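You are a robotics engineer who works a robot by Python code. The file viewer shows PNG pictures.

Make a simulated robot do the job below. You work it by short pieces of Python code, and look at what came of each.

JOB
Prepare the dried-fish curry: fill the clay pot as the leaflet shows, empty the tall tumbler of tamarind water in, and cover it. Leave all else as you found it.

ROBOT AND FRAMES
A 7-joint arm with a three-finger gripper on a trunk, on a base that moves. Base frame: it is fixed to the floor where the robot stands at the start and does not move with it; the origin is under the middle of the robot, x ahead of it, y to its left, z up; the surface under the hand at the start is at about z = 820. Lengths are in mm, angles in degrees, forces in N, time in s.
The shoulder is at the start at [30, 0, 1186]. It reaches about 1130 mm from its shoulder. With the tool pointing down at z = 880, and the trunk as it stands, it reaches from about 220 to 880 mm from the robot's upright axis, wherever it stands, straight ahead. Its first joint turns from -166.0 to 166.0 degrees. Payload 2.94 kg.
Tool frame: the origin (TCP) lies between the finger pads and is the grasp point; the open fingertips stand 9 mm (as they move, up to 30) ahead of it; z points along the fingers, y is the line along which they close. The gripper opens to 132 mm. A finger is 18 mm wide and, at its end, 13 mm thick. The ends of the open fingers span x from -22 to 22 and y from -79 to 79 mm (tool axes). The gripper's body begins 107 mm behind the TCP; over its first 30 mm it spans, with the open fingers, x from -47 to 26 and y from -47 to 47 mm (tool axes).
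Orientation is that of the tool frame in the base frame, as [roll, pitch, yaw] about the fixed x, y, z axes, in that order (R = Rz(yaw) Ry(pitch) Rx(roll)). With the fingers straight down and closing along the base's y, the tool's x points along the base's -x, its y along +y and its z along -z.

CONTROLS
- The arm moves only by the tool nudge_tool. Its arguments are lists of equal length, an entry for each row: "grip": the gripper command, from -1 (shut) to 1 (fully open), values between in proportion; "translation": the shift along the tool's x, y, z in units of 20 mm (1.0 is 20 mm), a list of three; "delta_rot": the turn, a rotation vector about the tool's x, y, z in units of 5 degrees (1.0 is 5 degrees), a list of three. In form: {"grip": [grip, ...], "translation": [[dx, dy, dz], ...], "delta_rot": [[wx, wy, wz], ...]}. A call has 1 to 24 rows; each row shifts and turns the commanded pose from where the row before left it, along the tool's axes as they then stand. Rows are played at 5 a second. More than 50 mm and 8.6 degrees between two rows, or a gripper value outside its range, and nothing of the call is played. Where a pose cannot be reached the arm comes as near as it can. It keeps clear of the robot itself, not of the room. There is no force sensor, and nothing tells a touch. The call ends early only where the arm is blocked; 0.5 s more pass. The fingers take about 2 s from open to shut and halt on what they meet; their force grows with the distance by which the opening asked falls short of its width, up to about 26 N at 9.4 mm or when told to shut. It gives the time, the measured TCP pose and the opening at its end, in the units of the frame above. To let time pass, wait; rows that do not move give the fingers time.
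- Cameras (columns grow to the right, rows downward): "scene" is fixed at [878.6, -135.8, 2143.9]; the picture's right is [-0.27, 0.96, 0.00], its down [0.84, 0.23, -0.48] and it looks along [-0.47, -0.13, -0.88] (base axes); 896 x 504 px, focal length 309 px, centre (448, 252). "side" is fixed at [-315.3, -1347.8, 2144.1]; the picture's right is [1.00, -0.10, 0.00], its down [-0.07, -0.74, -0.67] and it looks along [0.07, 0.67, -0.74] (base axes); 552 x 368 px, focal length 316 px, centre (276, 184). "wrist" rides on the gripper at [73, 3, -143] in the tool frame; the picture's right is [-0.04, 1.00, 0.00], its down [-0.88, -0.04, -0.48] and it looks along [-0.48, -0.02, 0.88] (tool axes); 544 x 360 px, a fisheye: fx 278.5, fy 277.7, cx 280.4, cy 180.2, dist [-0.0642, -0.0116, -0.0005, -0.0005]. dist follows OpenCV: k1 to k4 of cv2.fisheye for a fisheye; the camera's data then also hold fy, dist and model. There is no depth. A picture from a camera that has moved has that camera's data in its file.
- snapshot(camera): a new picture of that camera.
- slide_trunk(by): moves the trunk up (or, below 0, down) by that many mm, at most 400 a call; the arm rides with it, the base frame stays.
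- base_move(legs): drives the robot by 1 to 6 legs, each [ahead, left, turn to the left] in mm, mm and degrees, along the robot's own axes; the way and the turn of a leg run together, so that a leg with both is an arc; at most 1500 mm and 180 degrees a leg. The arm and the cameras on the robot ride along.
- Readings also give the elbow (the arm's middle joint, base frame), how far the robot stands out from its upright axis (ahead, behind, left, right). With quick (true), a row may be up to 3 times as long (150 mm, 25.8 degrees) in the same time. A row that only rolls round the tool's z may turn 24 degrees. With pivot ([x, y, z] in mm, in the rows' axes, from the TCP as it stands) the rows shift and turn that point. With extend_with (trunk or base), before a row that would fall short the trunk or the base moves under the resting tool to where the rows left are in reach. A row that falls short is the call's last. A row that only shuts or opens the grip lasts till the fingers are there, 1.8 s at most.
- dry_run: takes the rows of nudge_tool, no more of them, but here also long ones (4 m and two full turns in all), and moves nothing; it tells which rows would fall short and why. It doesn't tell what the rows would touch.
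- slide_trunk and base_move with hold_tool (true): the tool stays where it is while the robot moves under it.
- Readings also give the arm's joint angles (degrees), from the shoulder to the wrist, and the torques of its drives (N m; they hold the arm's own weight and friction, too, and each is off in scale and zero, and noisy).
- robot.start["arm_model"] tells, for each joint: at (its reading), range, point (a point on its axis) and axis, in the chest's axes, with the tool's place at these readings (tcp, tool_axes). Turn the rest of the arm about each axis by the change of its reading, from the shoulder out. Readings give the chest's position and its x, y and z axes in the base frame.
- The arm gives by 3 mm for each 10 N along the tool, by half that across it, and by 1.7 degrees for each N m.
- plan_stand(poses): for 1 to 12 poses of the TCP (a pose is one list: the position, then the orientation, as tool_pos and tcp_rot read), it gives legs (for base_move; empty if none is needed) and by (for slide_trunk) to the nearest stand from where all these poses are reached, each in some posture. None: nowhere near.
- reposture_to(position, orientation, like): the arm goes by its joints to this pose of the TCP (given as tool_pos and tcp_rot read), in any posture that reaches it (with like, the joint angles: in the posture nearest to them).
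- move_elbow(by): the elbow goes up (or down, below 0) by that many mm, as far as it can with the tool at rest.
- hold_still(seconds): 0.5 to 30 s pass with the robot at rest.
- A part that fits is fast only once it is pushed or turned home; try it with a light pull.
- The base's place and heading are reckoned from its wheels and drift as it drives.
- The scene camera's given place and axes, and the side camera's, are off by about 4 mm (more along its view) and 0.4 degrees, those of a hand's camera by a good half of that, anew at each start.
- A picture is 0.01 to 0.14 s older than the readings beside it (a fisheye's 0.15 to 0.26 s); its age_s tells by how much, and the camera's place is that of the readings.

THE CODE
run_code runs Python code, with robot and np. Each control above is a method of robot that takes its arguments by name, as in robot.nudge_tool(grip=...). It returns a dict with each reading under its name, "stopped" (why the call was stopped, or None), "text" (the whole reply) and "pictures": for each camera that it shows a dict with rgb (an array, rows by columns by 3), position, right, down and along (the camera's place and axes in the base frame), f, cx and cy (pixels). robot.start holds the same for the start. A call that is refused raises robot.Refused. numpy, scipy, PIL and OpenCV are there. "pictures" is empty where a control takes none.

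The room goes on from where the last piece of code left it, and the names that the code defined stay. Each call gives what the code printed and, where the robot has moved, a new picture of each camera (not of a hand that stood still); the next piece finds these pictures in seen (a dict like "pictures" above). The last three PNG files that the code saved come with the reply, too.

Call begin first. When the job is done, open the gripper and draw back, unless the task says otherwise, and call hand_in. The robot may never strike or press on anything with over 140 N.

Request:
begin()

```text
The code runs in /workdir/runs/start0.
t: 0.0
tool_pos: [463.5, -174.3, 1077.4]
tcp_rot: [180.0, -0.1, 180.0]
finger_gap: 132.1
joint angles: [22.2, -0.7, 25.8, 107.0, 0.1, 47.7, -22.3]
joint torques: [0.03, -18.83, -18.26, -11.52, 0.27, 0.0, 0.34]
elbow: [147.5, -46.9, 1593.7]
trunk travel left (down, up): [-250.0, 290.0]
robot x, y, heading: [0.6, 0.3, 0.0]
stands out: [527.0, 270.0, 273.0, 270.0]
chest position: [3.9, 0.6, 1185.8]
chest axes: [[1.0, 0.0, -0.0033], [0.0, 1.0, 0.0002], [0.0033, -0.0002, 1.0]]
at 0 s; pictures: scene, wrist, side
```

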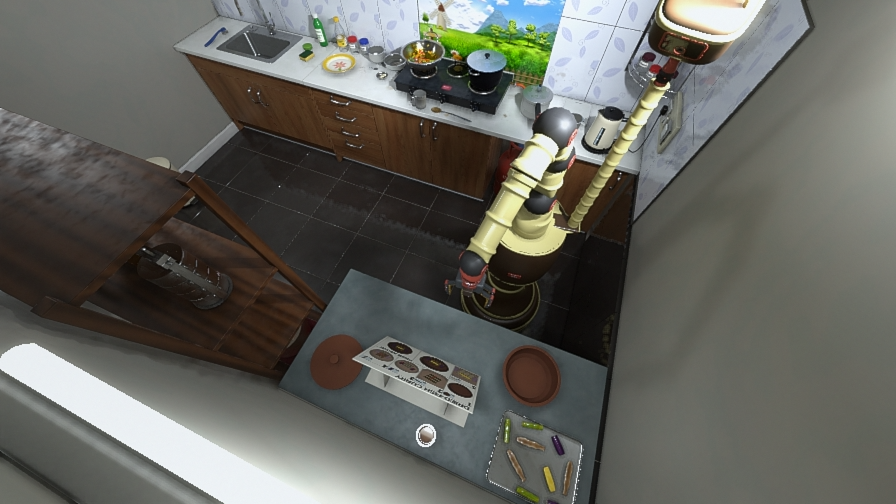

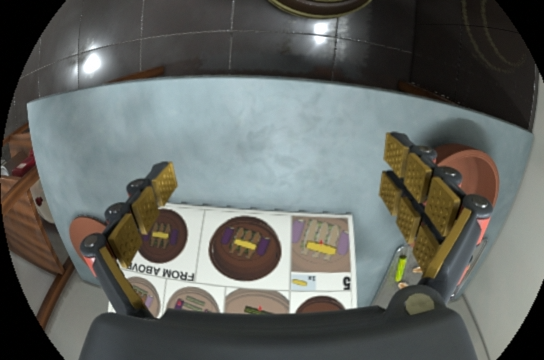

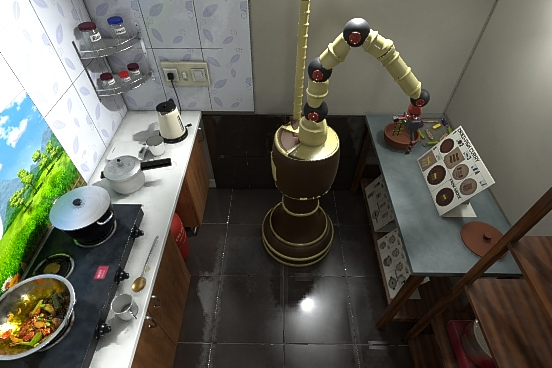

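```python
from PIL import Image
import cv2, json
s=robot.start
for k,v in s.items():
    if k!='pictures': print(k, v)
for k,p in s['pictures'].items():
    print(k,{a:b for a,b in p.items() if a!='rgb'})
def save(name,rgb,box=None,sc=2):
    im=Image.fromarray(rgb)
    if box: im=im.crop(box)
    im=im.resize((int(im.width*sc),int(im.height*sc)),Image.LANCZOS); im.save(name)
save('a.png',s['pictures']['scene']['rgb'],(270,250,630,504),4)
save('b.png',s['pictures']['side']['rgb'],(350,80,552,300),5)
```

```text
stopped None
text t: 0.0
tool_pos: [463.5, -174.3, 1077.4]
tcp_rot: [180.0, -0.1, 180.0]
finger_gap: 132.1
joint angles: [22.2, -0.7, 25.8, 107.0, 0.1, 47.7, -22.3]
joint torques: [0.03, -18.83, -18.26, -11.52, 0.27, 0.0, 0.34]
elbow: [147.5, -46.9, 1593.7]
trunk travel left (down, up): [-250.0, 290.0]
robot x, y, heading: [0.6, 0.3, 0.0]
stands out: [527.0, 270.0, 273.0, 270.0]
chest position: [3.9, 0.6, 1185.8]
chest axes: [[1.0, 0.0, -0.0033], [0.0, 1.0, 0.0002], [0.0033, -0.0002, 1.0]]
t 0.0
tool_pos [463.5, -174.3, 1077.4]
tcp_rot [180.0, -0.1, 180.0]
finger_gap 132.1
joint angles [22.2, -0.7, 25.8, 107.0, 0.1, 47.7, -22.3]
joint torques [0.03, -18.83, -18.26, -11.52, 0.27, 0.0, 0.34]
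elbow [147.5, -46.9, 1593.7]
trunk travel left (down, up) [-250.0, 290.0]
robot x, y, heading [0.6, 0.3, 0.0]
stands out [527.0, 270.0, 273.0, 270.0]
chest position [3.9, 0.6, 1185.8]
chest axes [[1.0, 0.0, -0.0033], [0.0, 1.0, 0.0002], [0.0033, -0.0002, 1.0]]
arm_model {'at': [22.25, -0.68, 25.82, 107.04, 0.06, 47.69, -22.29], 'range': [[-164.0, 164.0], [-84.0, 118.0], [-26.0, 95.0], [2.0, 147.0], [-164.0, 164.0], [-115.0, 115.0], [-172.0, 172.0]], 'point': [[26.6, 0.2, -176.8], [26.0, 0.3, 1.2], [22.8, 1.3, 224.7], [145.0, -48.9, 409.9], [261.6, -96.5, 352.4], [454.7, -175.3, 164.6], [455.1, -175.3, 94.6]], 'axis': [[0.0033, -0.0002, -1.0], [0.3786, 0.9255, 0.0011], [0.3786, 0.9255, 0.0011], [0.3786, 0.9255, 0.0011], [0.6881, -0.2807, -0.6692], [0.3793, 0.9253, 0.0018], [0.0056, -0.0003, -1.0]], 'slides': [False, False, False, False, False, False, False], 'tcp': [456.2, -175.4, -103.4], 'tool_axes': [[-1.0, -0.0001, -0.0056], [-0.0001, 1.0, -0.0003], [0.0056, -0.0003, -1.0]]}
scene {'position': array([ 878.6, -135.8, 2143.9]), 'right': array([-0.2668,  0.9637,  0.    ]), 'down': array([ 0.8433,  0.2335, -0.4841]), 'along': array([-0.4665, -0.1292, -0.875 ]), 'f': 309.0, 'cx': 448.0, 'cy': 252.0, 'age_s': 0.067}
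wrist {'position': array([ 389.3, -173.1, 1219.5]), 'right': array([0.0411, 0.9992, 0.0011]), 'down': array([ 0.88  , -0.0368,  0.4736]), 'along': array([ 0.4732, -0.0185, -0.8807]), 'f': 278.5, 'cx': 280.4, 'cy': 180.2, 'fy': 277.7, 'dist': array([-0.0642, -0.0116, -0.0005, -0.0005]), 'model': 'fisheye', 'age_s': 0.179}
side {'position': array([ -315.3, -1347.8,  2144.1]), 'right': array([ 0.9951, -0.0992,  0.    ]), 'down': array([-0.0733, -0.7357, -0.6733]), 'along': array([ 0.0668,  0.67  , -0.7394]), 'f': 316.2, 'cx': 276.0, 'cy': 184.0, 'age_s': 0.044}
at 0 s; pictures: a.png, b.png
```

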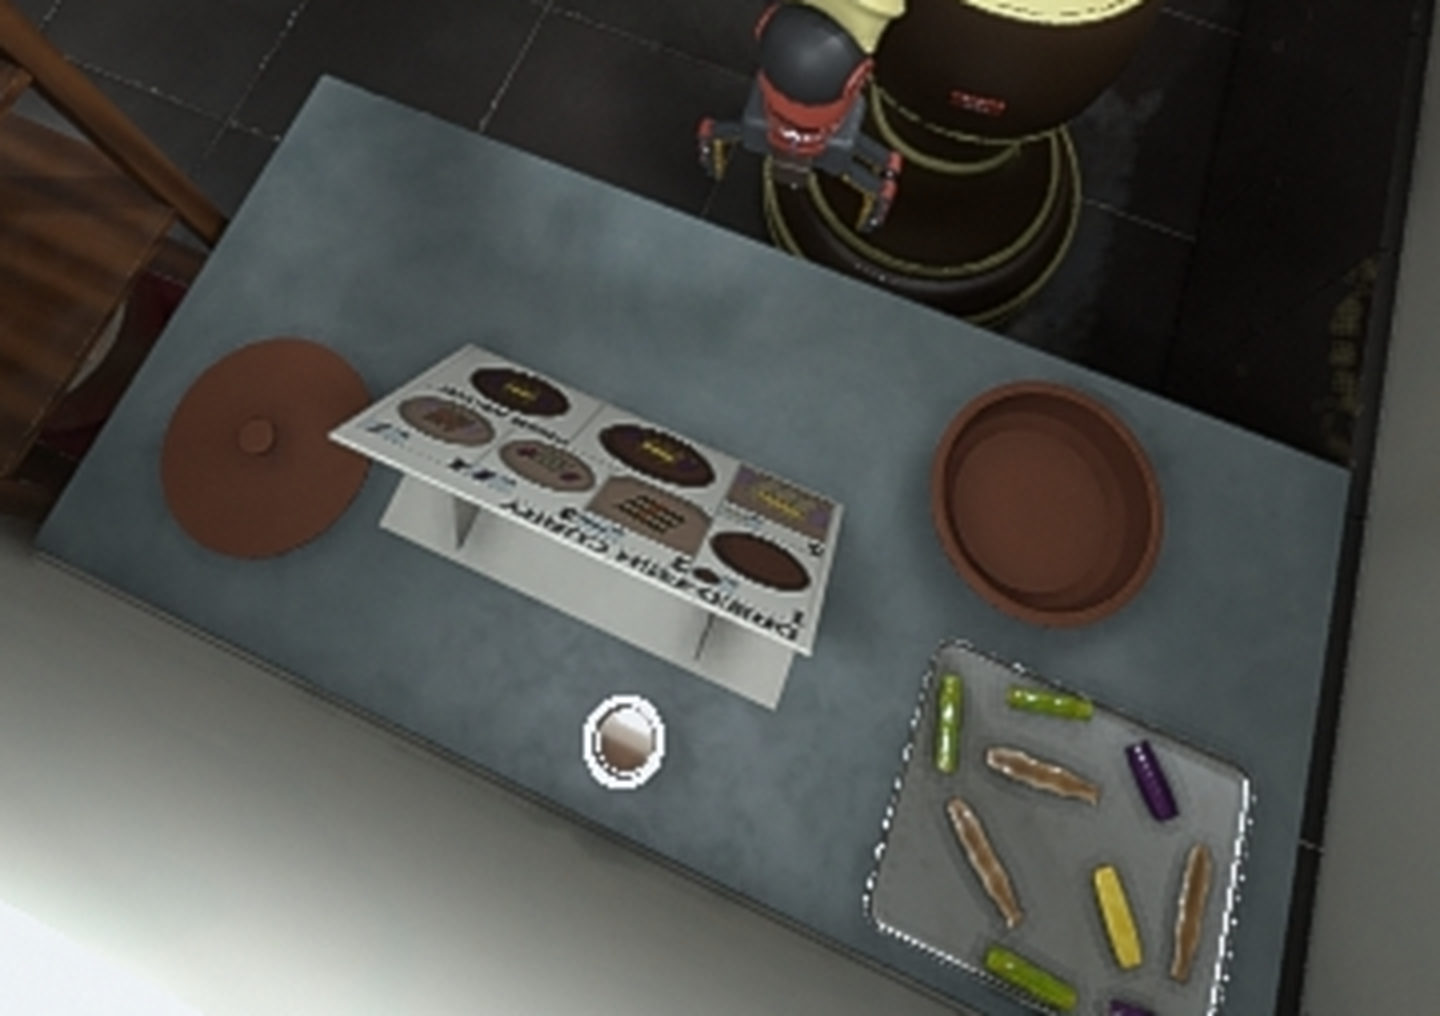

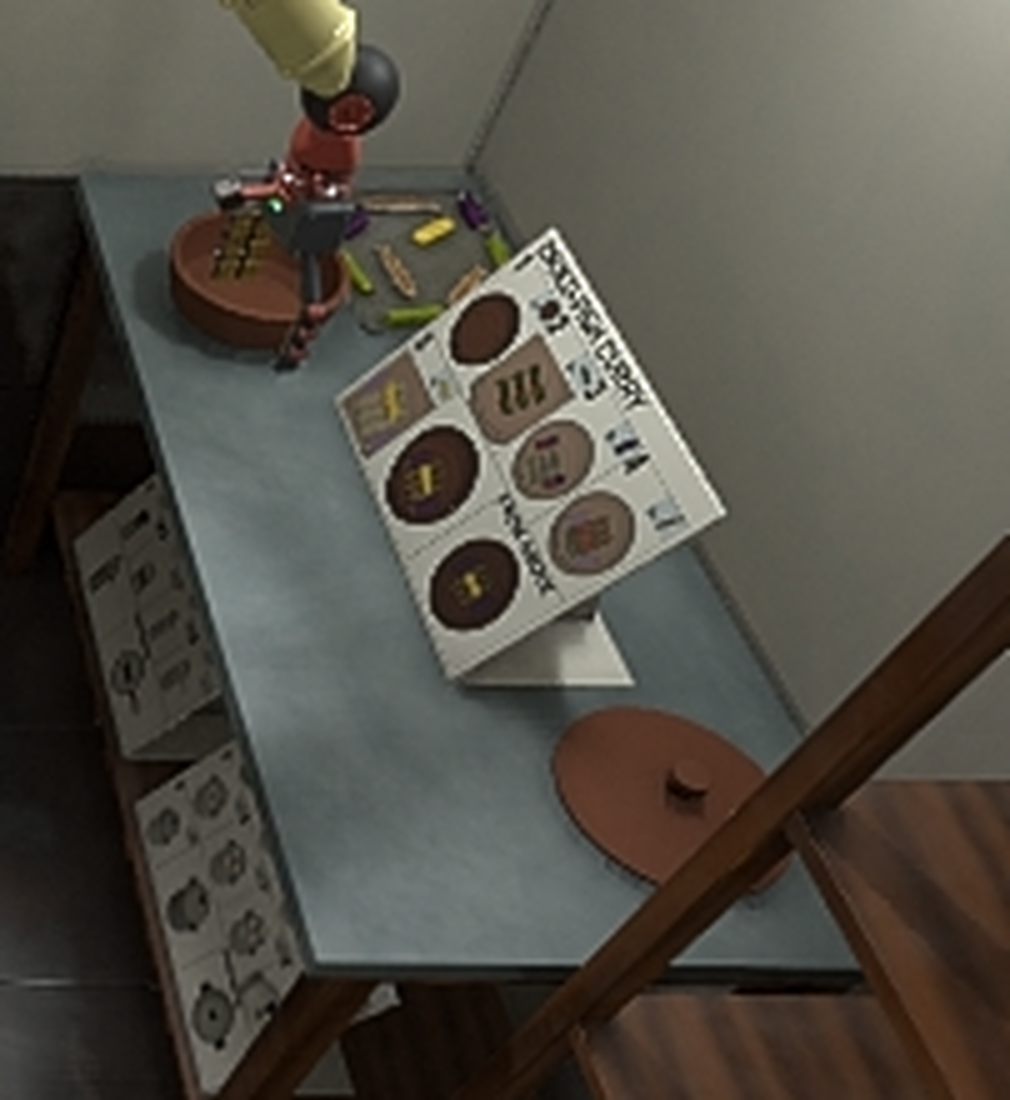

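```python
from scipy.spatial.transform import Rotation as Rot
np.set_printoptions(precision=1,suppress=True)
def ray(p,u,v):
    if p.get('model')=='fisheye':
        K=np.array([[p['f'],0,p['cx']],[0,p['fy'],p['cy']],[0,0,1.]])
        xd=(u-p['cx'])/p['f']; yd=(v-p['cy'])/p['fy']; rd=np.hypot(xd,yd); th=rd; k=p['dist']
        for i in range(30):
            th=rd/(1+k[0]*th**2+k[1]*th**4+k[2]*th**6+k[3]*th**8)
        d=np.array([np.sin(th)*xd/max(rd,1e-9),np.sin(th)*yd/max(rd,1e-9),np.cos(th)])
    else:
        d=np.array([(u-p['cx'])/p['f'],(v-p['cy'])/p['f'],1.])
    d=d[0]*p['right']+d[1]*p['down']+d[2]*p['along']
    return np.array(p['position'],float),d/np.linalg.norm(d)
def proj(p,X):
    X=np.asarray(X,float)-p['position']
    x=X@p['right'];y=X@p['down'];z=X@p['along']
    if p.get('model')=='fisheye':
        r=np.hypot(x,y); th=np.arctan2(r,z);k=p['dist']
        td=th*(1+k[0]*th**2+k[1]*th**4+k[2]*th**6+k[3]*th**8)
        return np.stack([p['cx']+p['f']*td*x/np.maximum(r,1e-9),p['cy']+p['fy']*td*y/np.maximum(r,1e-9)],-1)
    return np.stack([p['cx']+p['f']*x/z,p['cy']+p['f']*y/z],-1)
def onz(p,u,v,z):
    o,d=ray(p,u,v); return o+d*(z-o[2])/d[2]
def tri(*obs):
    A=np.zeros((3,3));b=np.zeros(3);rs=[]
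    for p,u,v in obs:
        o,d=ray(p,u,v);M=np.eye(3)-np.outer(d,d);A+=M;b+=M@o;rs.append((o,M))
    X=np.linalg.solve(A,b)
    return X,[round(float(np.linalg.norm(M@(X-o))),1) for o,M in rs]
P0=robot.start['pictures'];sc=P0['scene'];sd=P0['side']
def A(u,v): return (sc,270+(u+.5)/4-.5,250+(v+.5)/4-.5)
def B(u,v): return (sd,350+(u+.5)/5-.5,80+(v+.5)/5-.5)
print('leaf top R',tri(A(330,436),B(724,515)))
print('leaf top L',tri(A(810,654),B(553,229)))
print('leaf bot R',tri(A(471,345),B(450,679)))
print('leaf bot L',tri(A(843,505),B(336,398)))
print('knob',tri(A(256,435),B(688,774)))
print('table corner',tri(A(325,75),B(313,966)))
print('table corner2',tri(A(1350,470),B(80,176)))
print('corn',tri(A(1117,916),B(433,231)))
print('pot',tri(A(1047,503),B(258,262)))
for n,(u,v),z in [('tumb',(624,741),940),('tumb',(624,741),820),('back corner',(37,548),820),('back',(950,1010),820),('base1',(380,528),820),('base2',(777,709),820)]:
    print(n,onz(*A(u,v),z))
```

```text
leaf top R (array([ 778.1, -482.6, 1084.5]), [9.0, 9.0])
leaf top L (array([ 827.3,  -65.8, 1085.6]), [9.1, 9.1])
leaf bot R (array([ 629.7, -462.8,  827.3]), [9.2, 9.2])
leaf bot L (array([678.5, -48. , 829.5]), [10.7, 10.7])
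knob (array([ 776.4, -622.8,  871.4]), [11.1, 11.1])
table corner (array([ 372.6, -750.2,  811.9]), [8.9, 8.9])
table corner2 (array([506.9, 443.2, 815.2]), [9.1, 9.1])
corn (array([939.4, 254. , 829.9]), [12.1, 12.1])
pot (array([632.5, 136. , 892.4]), [13.0, 13.0])
tumb [ 932.4 -198.8  940. ]
tumb [ 937.8 -205.1  820. ]
back corner [ 935.8 -812.3  820. ]
back [1051.1  119.4  820. ]
base1 [ 828.6 -493.5  820. ]
base2 [875.2 -75.4 820. ]
at 0 s; pictures: none, as the robot has not moved
```

```python
S={'r':robot.start,'g':1.0}
def RM(rpy): return Rot.from_euler('xyz',rpy,degrees=True).as_matrix()
def RPY(R): return Rot.from_matrix(R).as_euler('xyz',degrees=True)
def cur(): return np.array(S['r']['tool_pos'],float),RM(S['r']['tcp_rot'])
def rows_for(wps,step=40,astep=7,start=None):
    p,R=start if start is not None else cur()
    T=[];W=[]
    for (p1,R1) in wps:
        p1=np.array(p1,float); R1=R if R1 is None else R1
        rv=Rot.from_matrix(R.T@R1).as_rotvec(degrees=True)
        n=max(1,int(np.ceil(max(np.linalg.norm(p1-p)/step,np.linalg.norm(rv)/astep))))
        dR=Rot.from_rotvec(rv/n,degrees=True).as_matrix(); dp=(p1-p)/n
        for i in range(n):
            T.append((R.T@dp/20).tolist());W.append((rv/n/5).tolist());R=R@dR
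        p=p1
    return T,W
def rep(r,short=True):
    print('t',r['t'],'pos',r['tool_pos'],'rot',r['tcp_rot'],'gap',r['finger_gap'],'q',r['joint angles'],'stop',r['stopped'])
def path(wps,step=40,astep=7,g=None,quiet=False,**kw):
    if g is not None: S['g']=g
    T,W=rows_for(wps,step,astep)
    for i in range(0,len(T),24):
        r=robot.nudge_tool(grip=[S['g']]*len(T[i:i+24]),translation=T[i:i+24],delta_rot=W[i:i+24],**kw)
        S['r']=r
        if r['stopped']:
            print(r['text']);break
    if not quiet: rep(r)
    return r
def go(p,R=None,**kw): return path([(p,R)],**kw)
def dry(wps,step=40,astep=7):
    T,W=rows_for(wps,400,60)
    r=robot.dry_run(grip=[S['g']]*len(T),translation=T,delta_rot=W);print(r['text']);return r
def grip(g,n=1):
    S['g']=g
    r=robot.nudge_tool(grip=[g]*n,translation=[[0,0,0]]*n,delta_rot=[[0,0,0]]*n);S['r']=r;rep(r);return r
def snap(c='wrist'):
    return robot.snapshot(camera=c)['pictures'][c]
def Rz(a): return Rot.from_euler('z',a,degrees=True).as_matrix()
def Ry(a): return Rot.from_euler('y',a,degrees=True).as_matrix()
def Rx(a): return Rot.from_euler('x',a,degrees=True).as_matrix()
D0=np.diag([-1.,1,-1])
def Rdown(yaw=0,tilt=0): return Rz(yaw)@Ry(-tilt)@D0   # tilt>0: fingers lean towards heading
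CAM=np.array([73,3,-143.])
R=Rdown(-6.5,35); print(R)
c=np.array([470,-236,1107.]); p=c-R@CAM; print(p)
dry([(p,R)])
```

```text
[[-0.8  0.1  0.6]
 [ 0.1  1.  -0.1]
 [-0.6  0.  -0.8]]
[ 610.6 -255.  1031.7]
every row is in reach
at 0 s; pictures: scene, wrist, side
```

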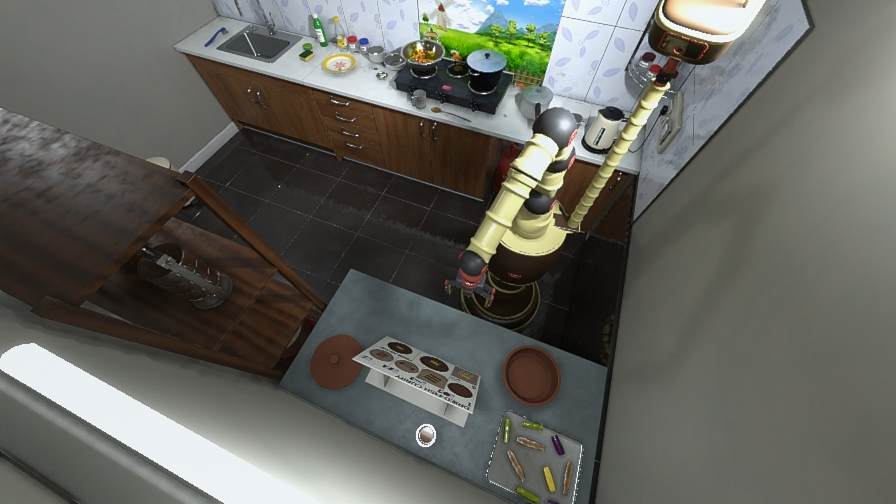

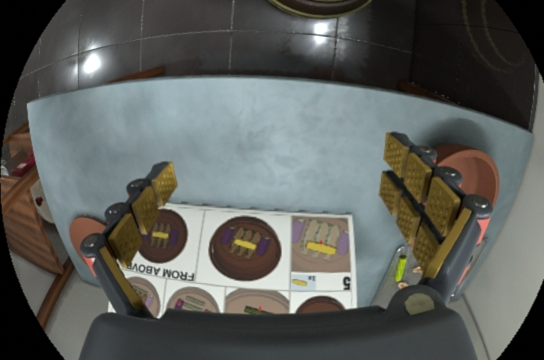

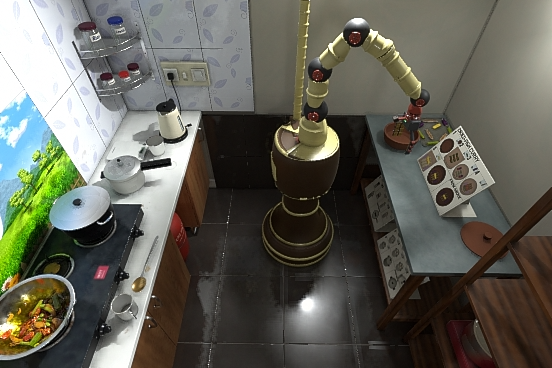

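```python
r=go(p+[0,0,15],R)
w=snap(); L1=w
save('a.png',w['rgb'][::-1,::-1],None,3)
```

```text
t 2.6 pos [608.1, -255.4, 1049.2] rot [179.9, 35.0, 173.7] gap 132.1 q [29.6, -3.6, 47.2, 92.9, 52.2, 16.8, -70.3] stop None
at 3 s; pictures: scene, wrist, side, a.png
```

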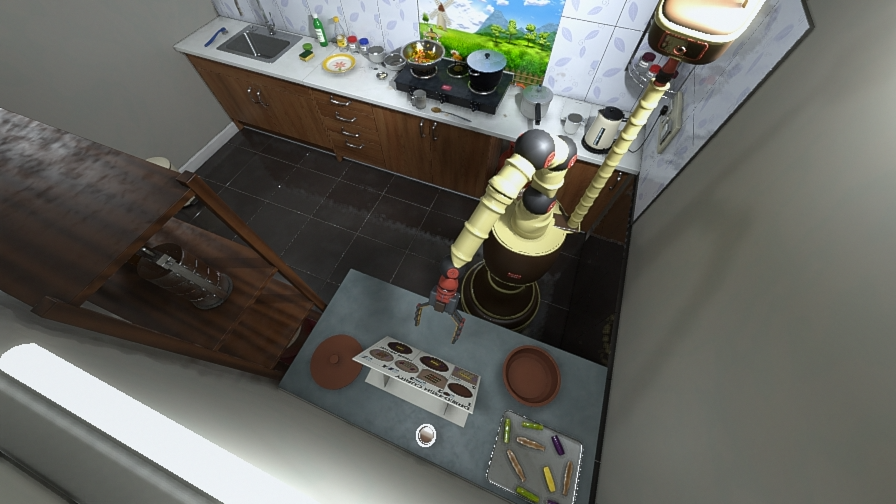

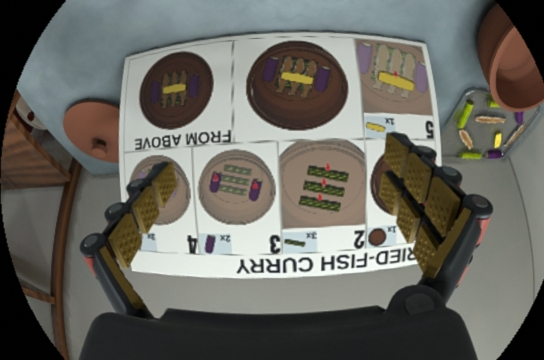

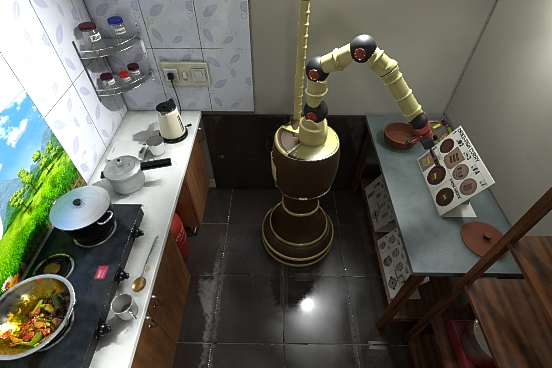

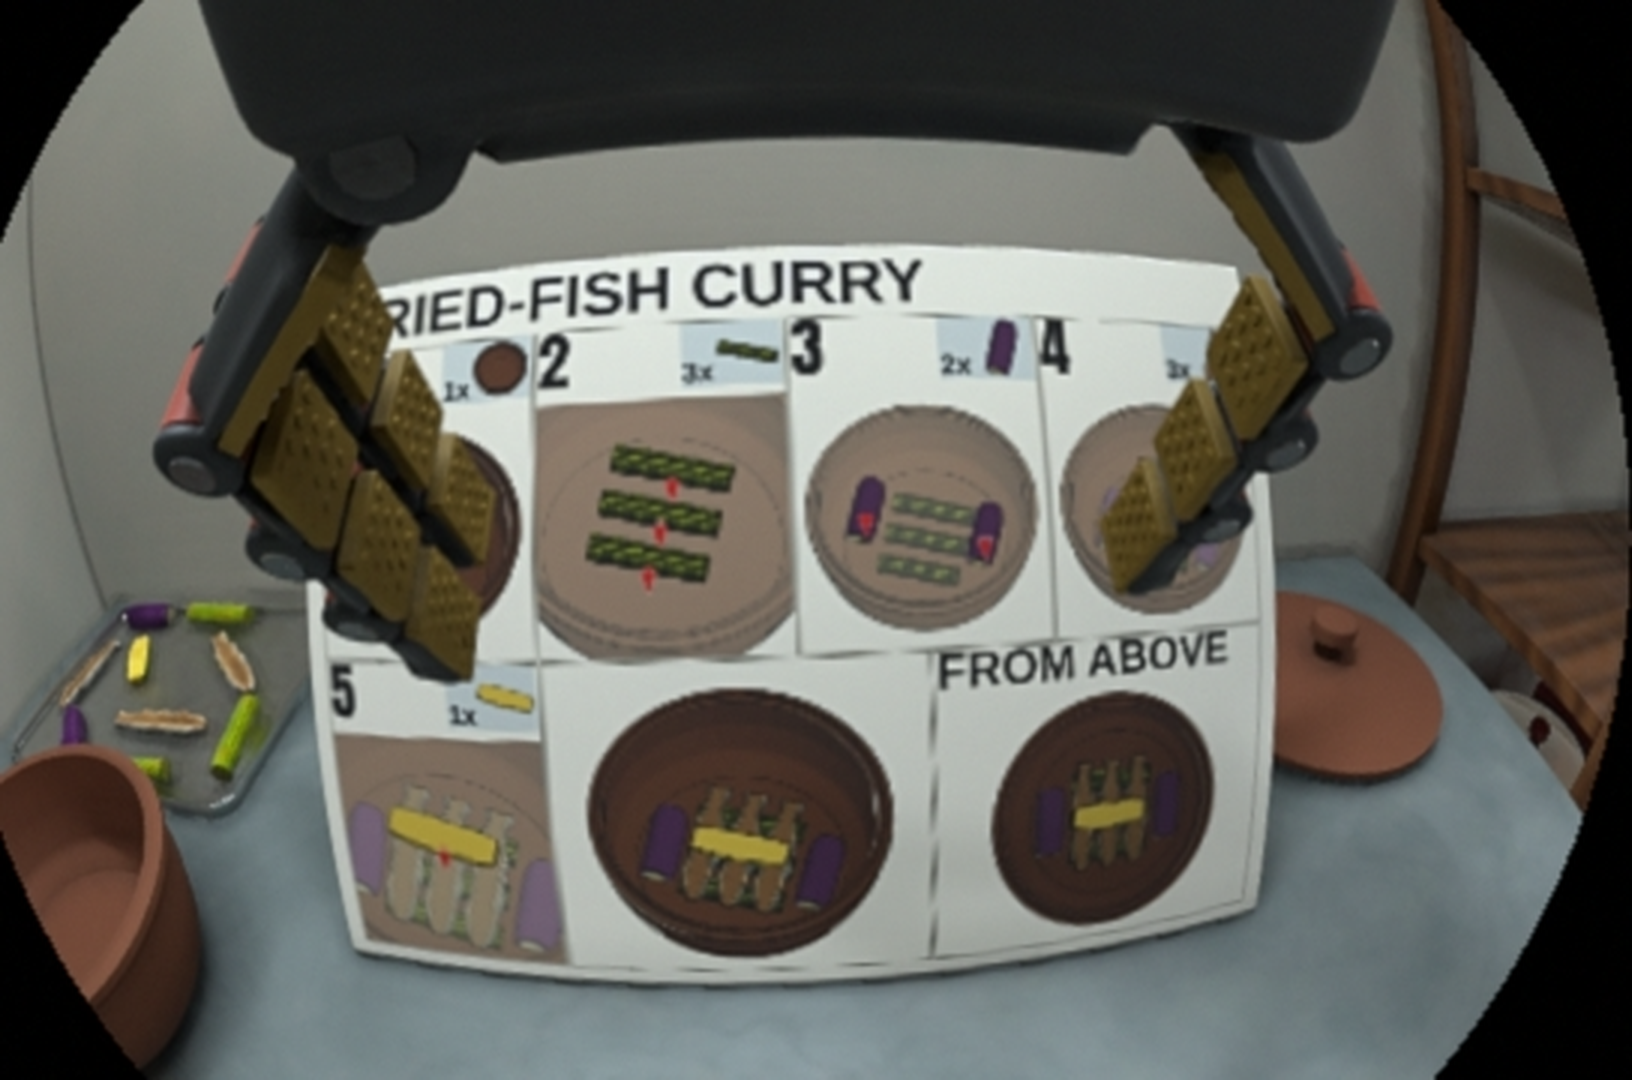

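```python
R=Rdown(-6.5,35)
go([625,-375,1035],R); L2=snap()
go([650,-150,1035],R); L3=snap()
save('a.png',L2['rgb'][::-1,::-1],None,3);save('b.png',L3['rgb'][::-1,::-1],None,3)
```

```text
t 3.9 pos [625.7, -374.4, 1036.6] rot [179.7, 34.8, 173.3] gap 132.1 q [39.1, 7.8, 45.0, 80.0, 48.9, 24.3, -73.7] stop None
t 6.2 pos [649.2, -151.0, 1034.4] rot [-179.4, 35.1, 173.7] gap 132.1 q [15.8, 0.9, 41.0, 98.4, 45.8, 6.7, -53.3] stop None
at 6 s; pictures: scene, wrist, side, a.png, b.png
```

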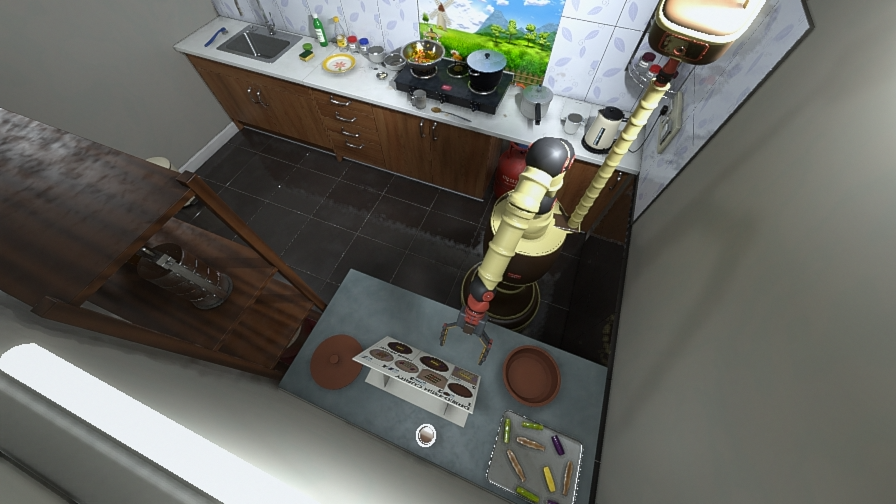

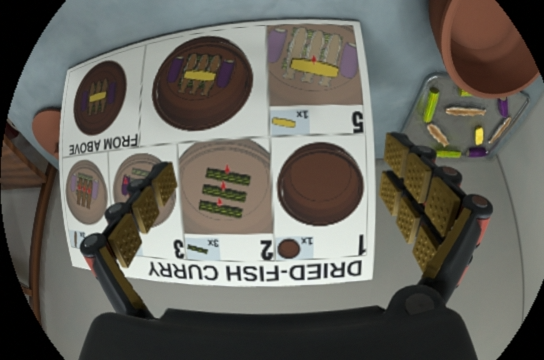

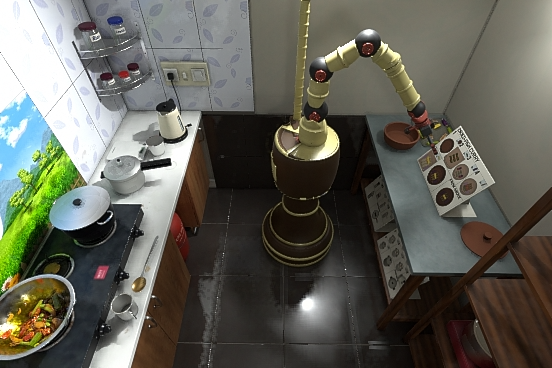

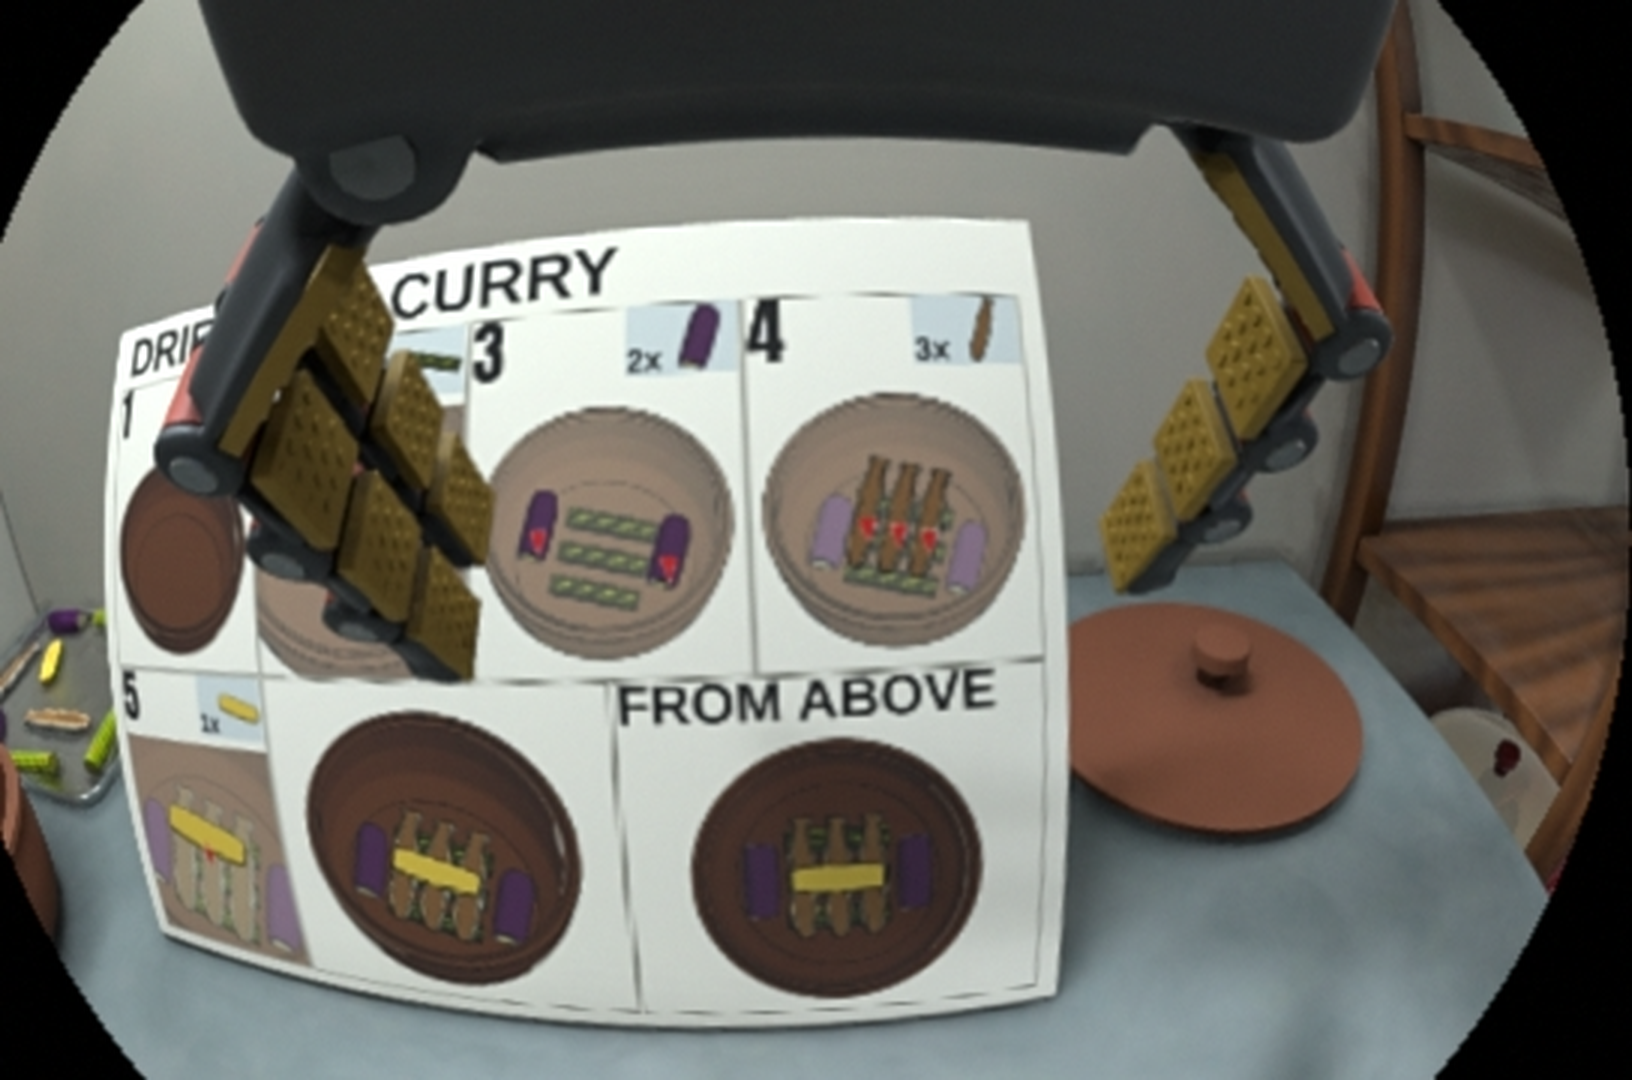

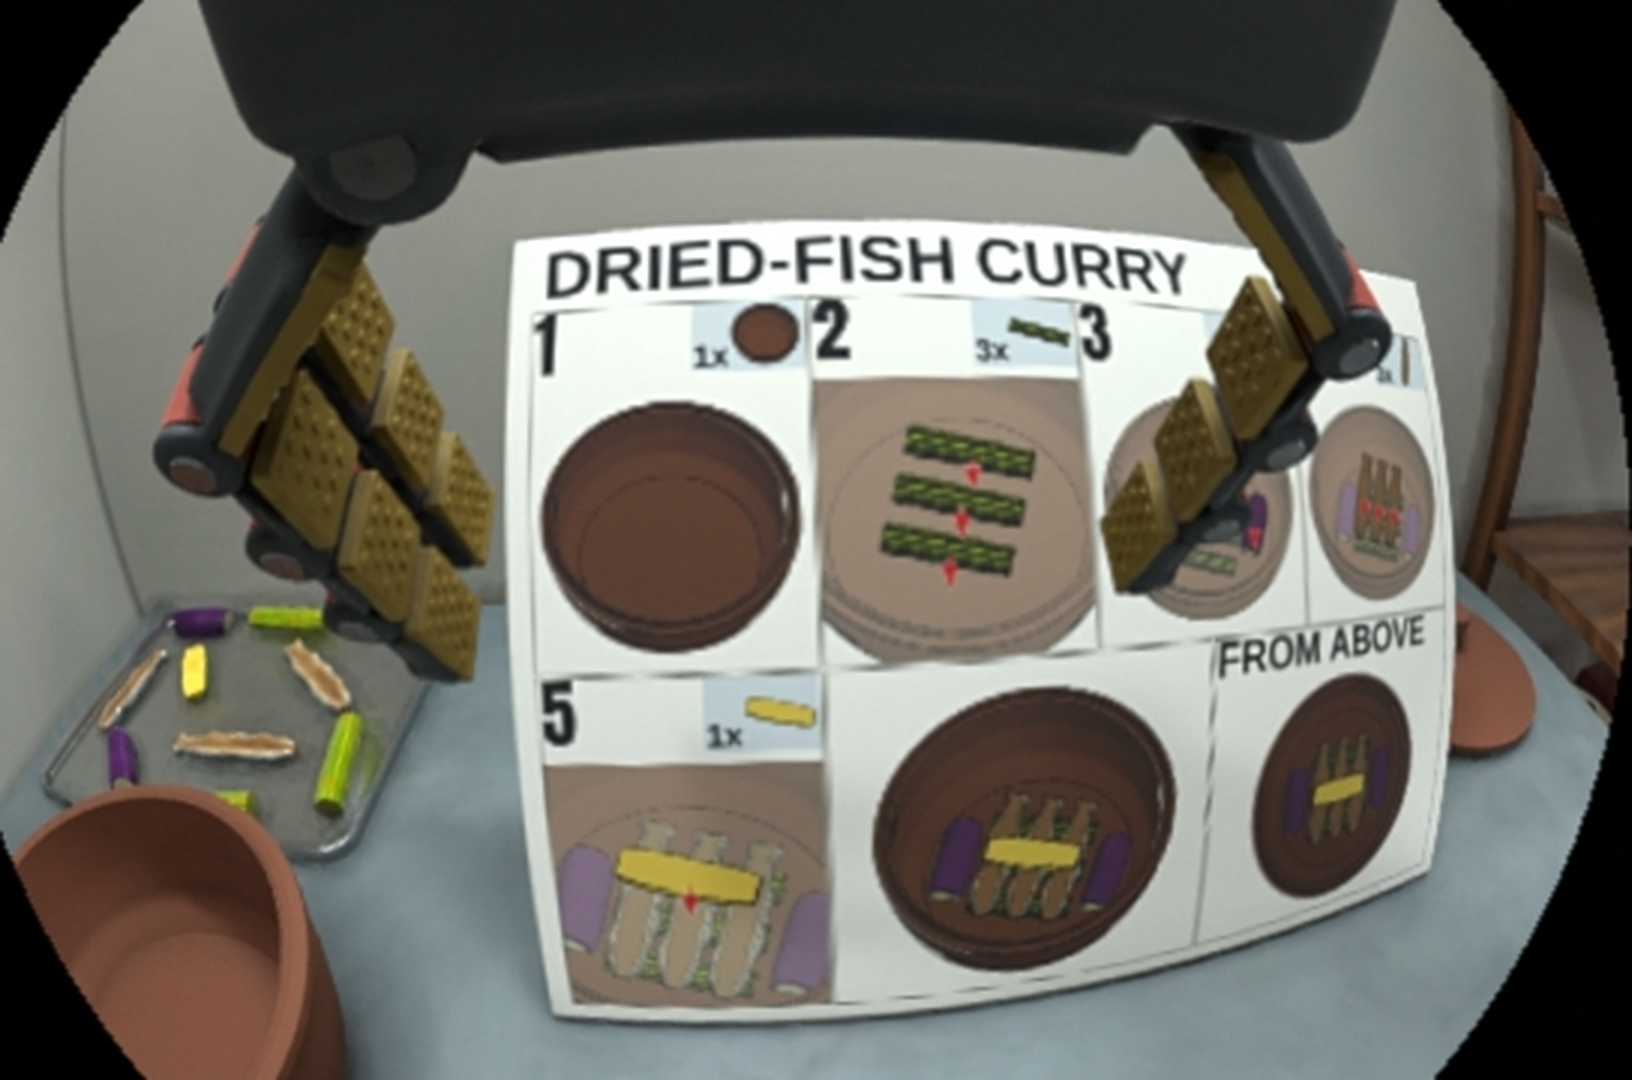

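```python
def F(p,u,v): return (p,543-((u+.5)/3-.5),359-((v+.5)/3-.5))
TR,e=tri(F(L1,1236,267),F(L2,1029,221),F(L3,1414,282));print(TR,e)
TL,e=tri(F(L2,122,333),F(L3,515,241));print(TL,e)
BL,e=tri(F(L1,355,949),F(L2,162,932),F(L3,553,1016));print(BL,e)
BR,e=tri(F(L1,1257,908),F(L2,1056,994),F(L3,1430,871));print(BR,e)
print('knob',tri(F(L1,1334,617),F(L2,1222,642)))
print('yellow',tri(F(L1,139,659),F(L2,51,662),F(L3,194,670)))
ex=(TR-TL+BR-BL);ex/=np.linalg.norm(ex);ey=(BL-TL+BR-TR);ey-=ex*(ex@ey);ey/=np.linalg.norm(ey);nl=np.cross(ey,ex);print(ex*100,ey*100,nl*100,np.linalg.norm(TR-TL),np.linalg.norm(BL-TL))
def rect(p,O,ex,ey,w,h,s):
    X,Y=np.meshgrid(np.arange(int(w*s))/s,np.arange(int(h*s))/s)
    P=np.asarray(O)+X[...,None]*ex+Y[...,None]*ey
    uv=proj(p,P).astype(np.float32)
    return cv2.remap(p['rgb'],uv[...,0],uv[...,1],cv2.INTER_CUBIC)
```

```text
[ 781.  -493.7 1087.8] [1.7, 0.7, 1.0]
[ 830.4  -72.5 1084.8] [0.1, 0.1]
[679.4 -57.8 822.6] [0.6, 1.0, 0.9]
[ 629.7 -476.7  826.8] [1.3, 0.9, 0.5]
knob (array([ 790.2, -643.6,  866.3]), [0.1, 0.1])
yellow (array([944.9, 247. , 822.3]), [1.5, 0.6, 1.0])
[-11.7 -99.3   0.9] [-50.    5.1 -86.5] [-85.8  10.5  50.2] 424.08346962297605 302.87649787657733
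at 6 s; pictures: none, as the robot has not moved
```

```python
R=Rdown(-6.8,31)
def lv(u,v,d):
    c=TL+ex*u+ey*v+nl*d
    return c-R@CAM
p=lv(345,232,215);print(p,(p-TL)@nl)
go(p,R);L4=snap()
p=lv(150,232,215);go(p,R);L5=snap()
Image.fromarray(rect(L4,TL+ex*270+ey*160,ex,ey,155,143,7)).save('a.png')
Image.fromarray(rect(L5,TL+ex*0+ey*160,ex,ey,280,143,5.5)).save('b.png')
Image.fromarray(rect(L2,TL+ex*200+ey*20,ex,ey,225,150,6)).save('c.png')
```

```text
[ 624.4 -399.6  910.2] 54.515163186021624
t 8.2 pos [625.4, -398.3, 906.5] rot [179.6, 31.1, 172.7] gap 132.1 q [40.1, 18.0, 53.1, 68.6, 52.4, 21.4, -79.5] stop None
t 9.6 pos [648.1, -209.1, 905.3] rot [-179.8, 31.2, 173.3] gap 132.1 q [22.0, 5.0, 62.0, 77.9, 60.3, 9.0, -73.2] stop None
at 10 s; pictures: scene, wrist, side, a.png, b.png, c.png
```

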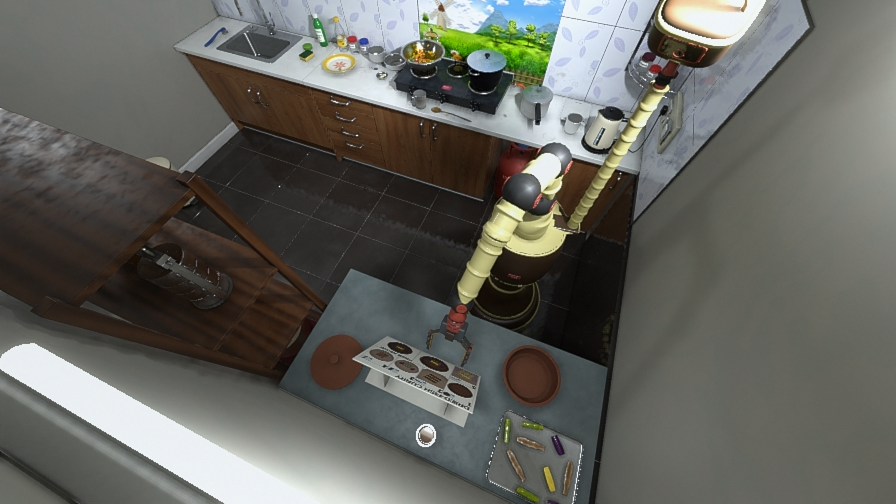

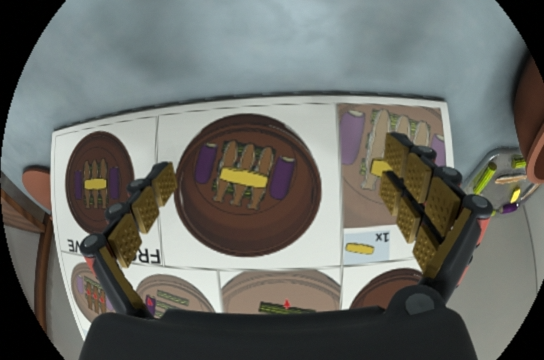

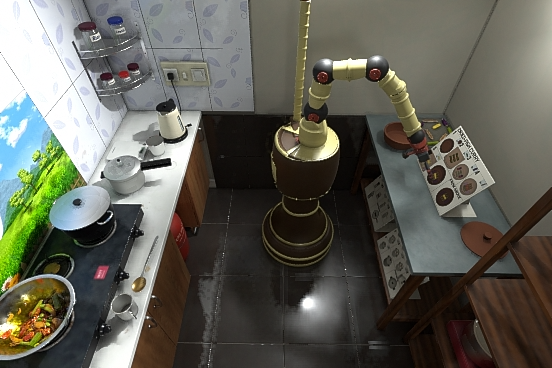

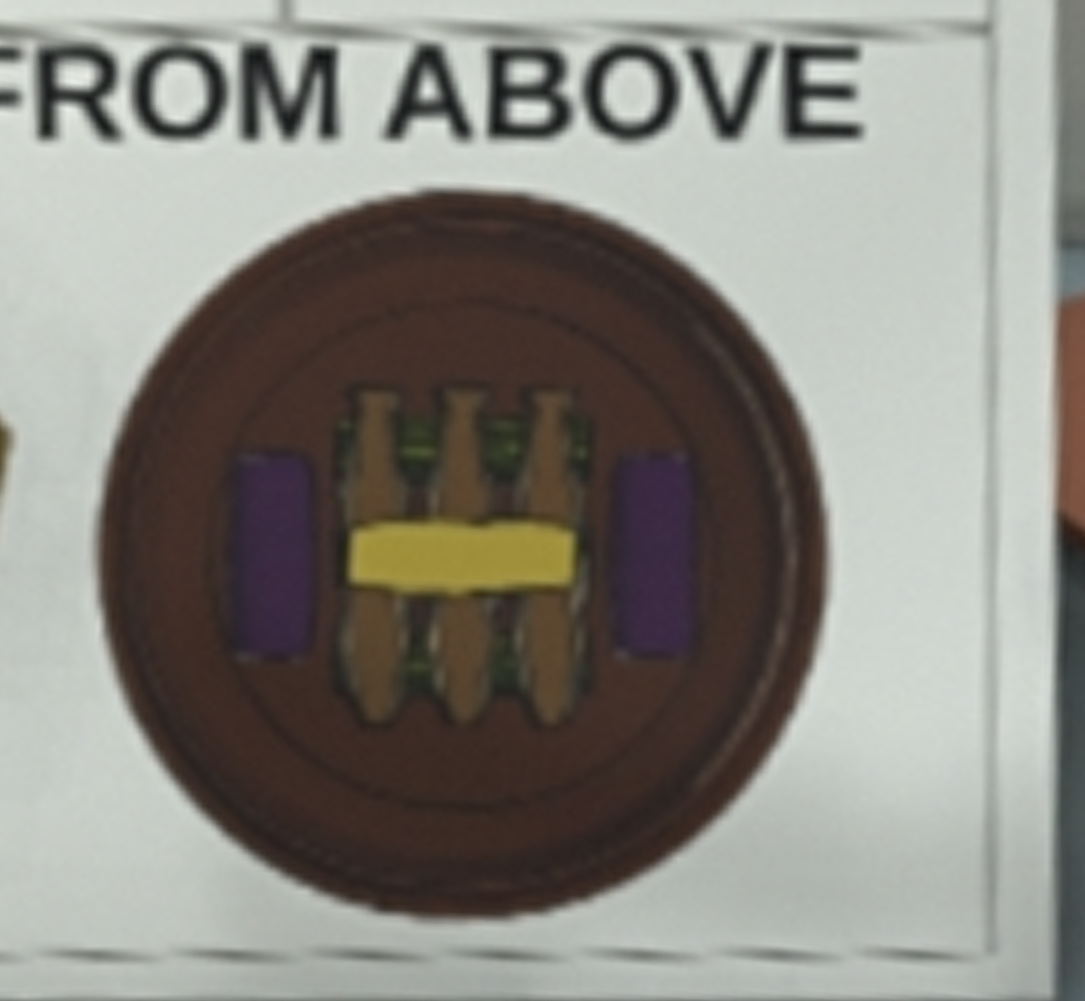

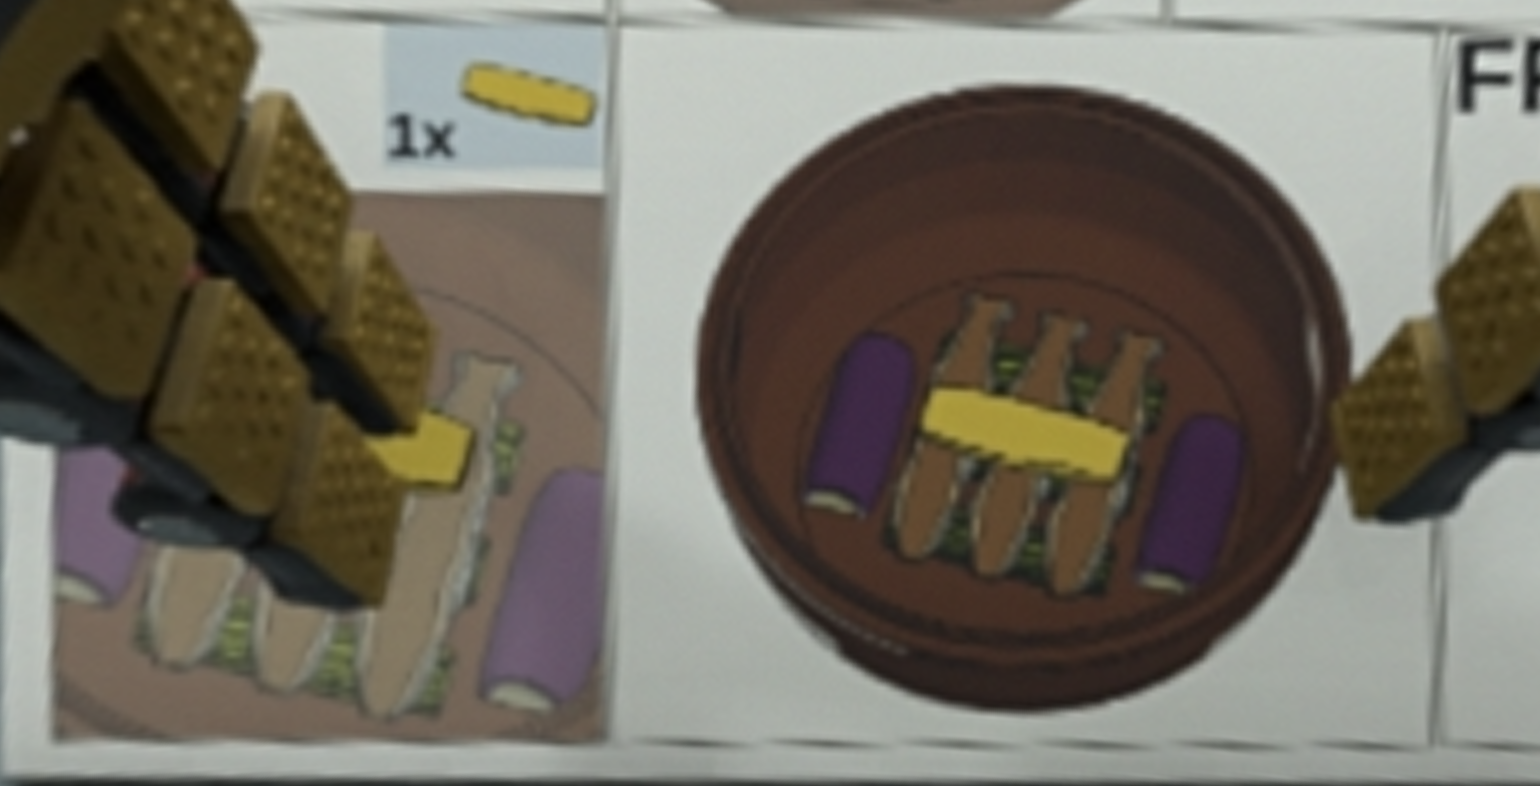

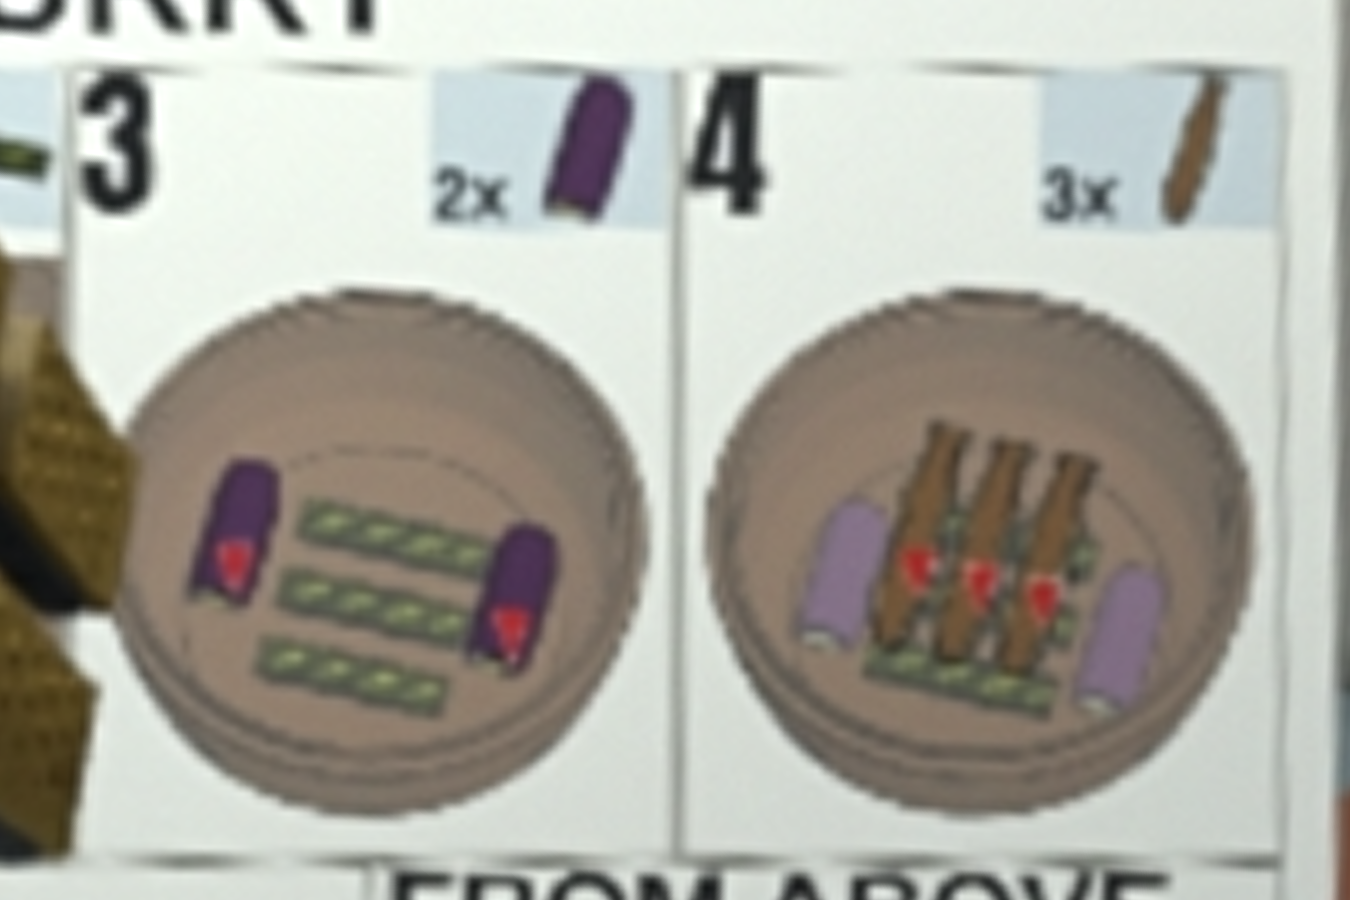

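```python
path([([590,-200,1000],None),([560,-50,1060],Rdown(-6.5,10)),([600,130,1060],Rdown(-6.5,0))])
V1=snap();save('a.png',V1['rgb'][::-1,::-1],None,3)
go([760,130,1060],Rdown(-6.5,0))
V2=snap();save('b.png',V2['rgb'][::-1,::-1],None,3)
print(S['r']['text'])
```

```text
t 13.5 pos [600.3, 130.8, 1062.1] rot [-180.0, -0.4, 173.7] gap 132.1 q [-12.8, 21.7, 8.6, 98.4, 0.2, 51.4, 19.0] stop None
t 15.6 pos [759.9, 130.4, 1060.9] rot [179.9, 0.2, 173.7] gap 132.1 q [-10.1, 42.8, 2.5, 69.8, 0.1, 64.4, 16.3] stop None
t: 15.6
tool_pos: [759.9, 130.4, 1060.9]
tcp_rot: [179.9, 0.2, 173.7]
finger_gap: 132.1
joint angles: [-10.1, 42.8, 2.5, 69.8, 0.1, 64.4, 16.3]
joint torques: [0.24, -35.86, -22.96, -13.52, 0.26, -0.14, 0.37]
elbow: [362.8, 62.0, 1471.8]
joints allow a turn about the tool's z of: [150.0, -190.0]
trunk travel left (down, up): [-245.0, 295.0]
robot x, y, heading: [0.6, 0.3, 0.0]
stands out: [812.0, 270.0, 277.0, 270.0]
chest position: [6.3, 1.9, 1180.7]
chest axes: [[1.0, 0.0, -0.0062], [0.0, 1.0, -0.0019], [0.0062, 0.0019, 1.0]]
at 16 s; pictures: scene, wrist, side, a.png, b.png
```

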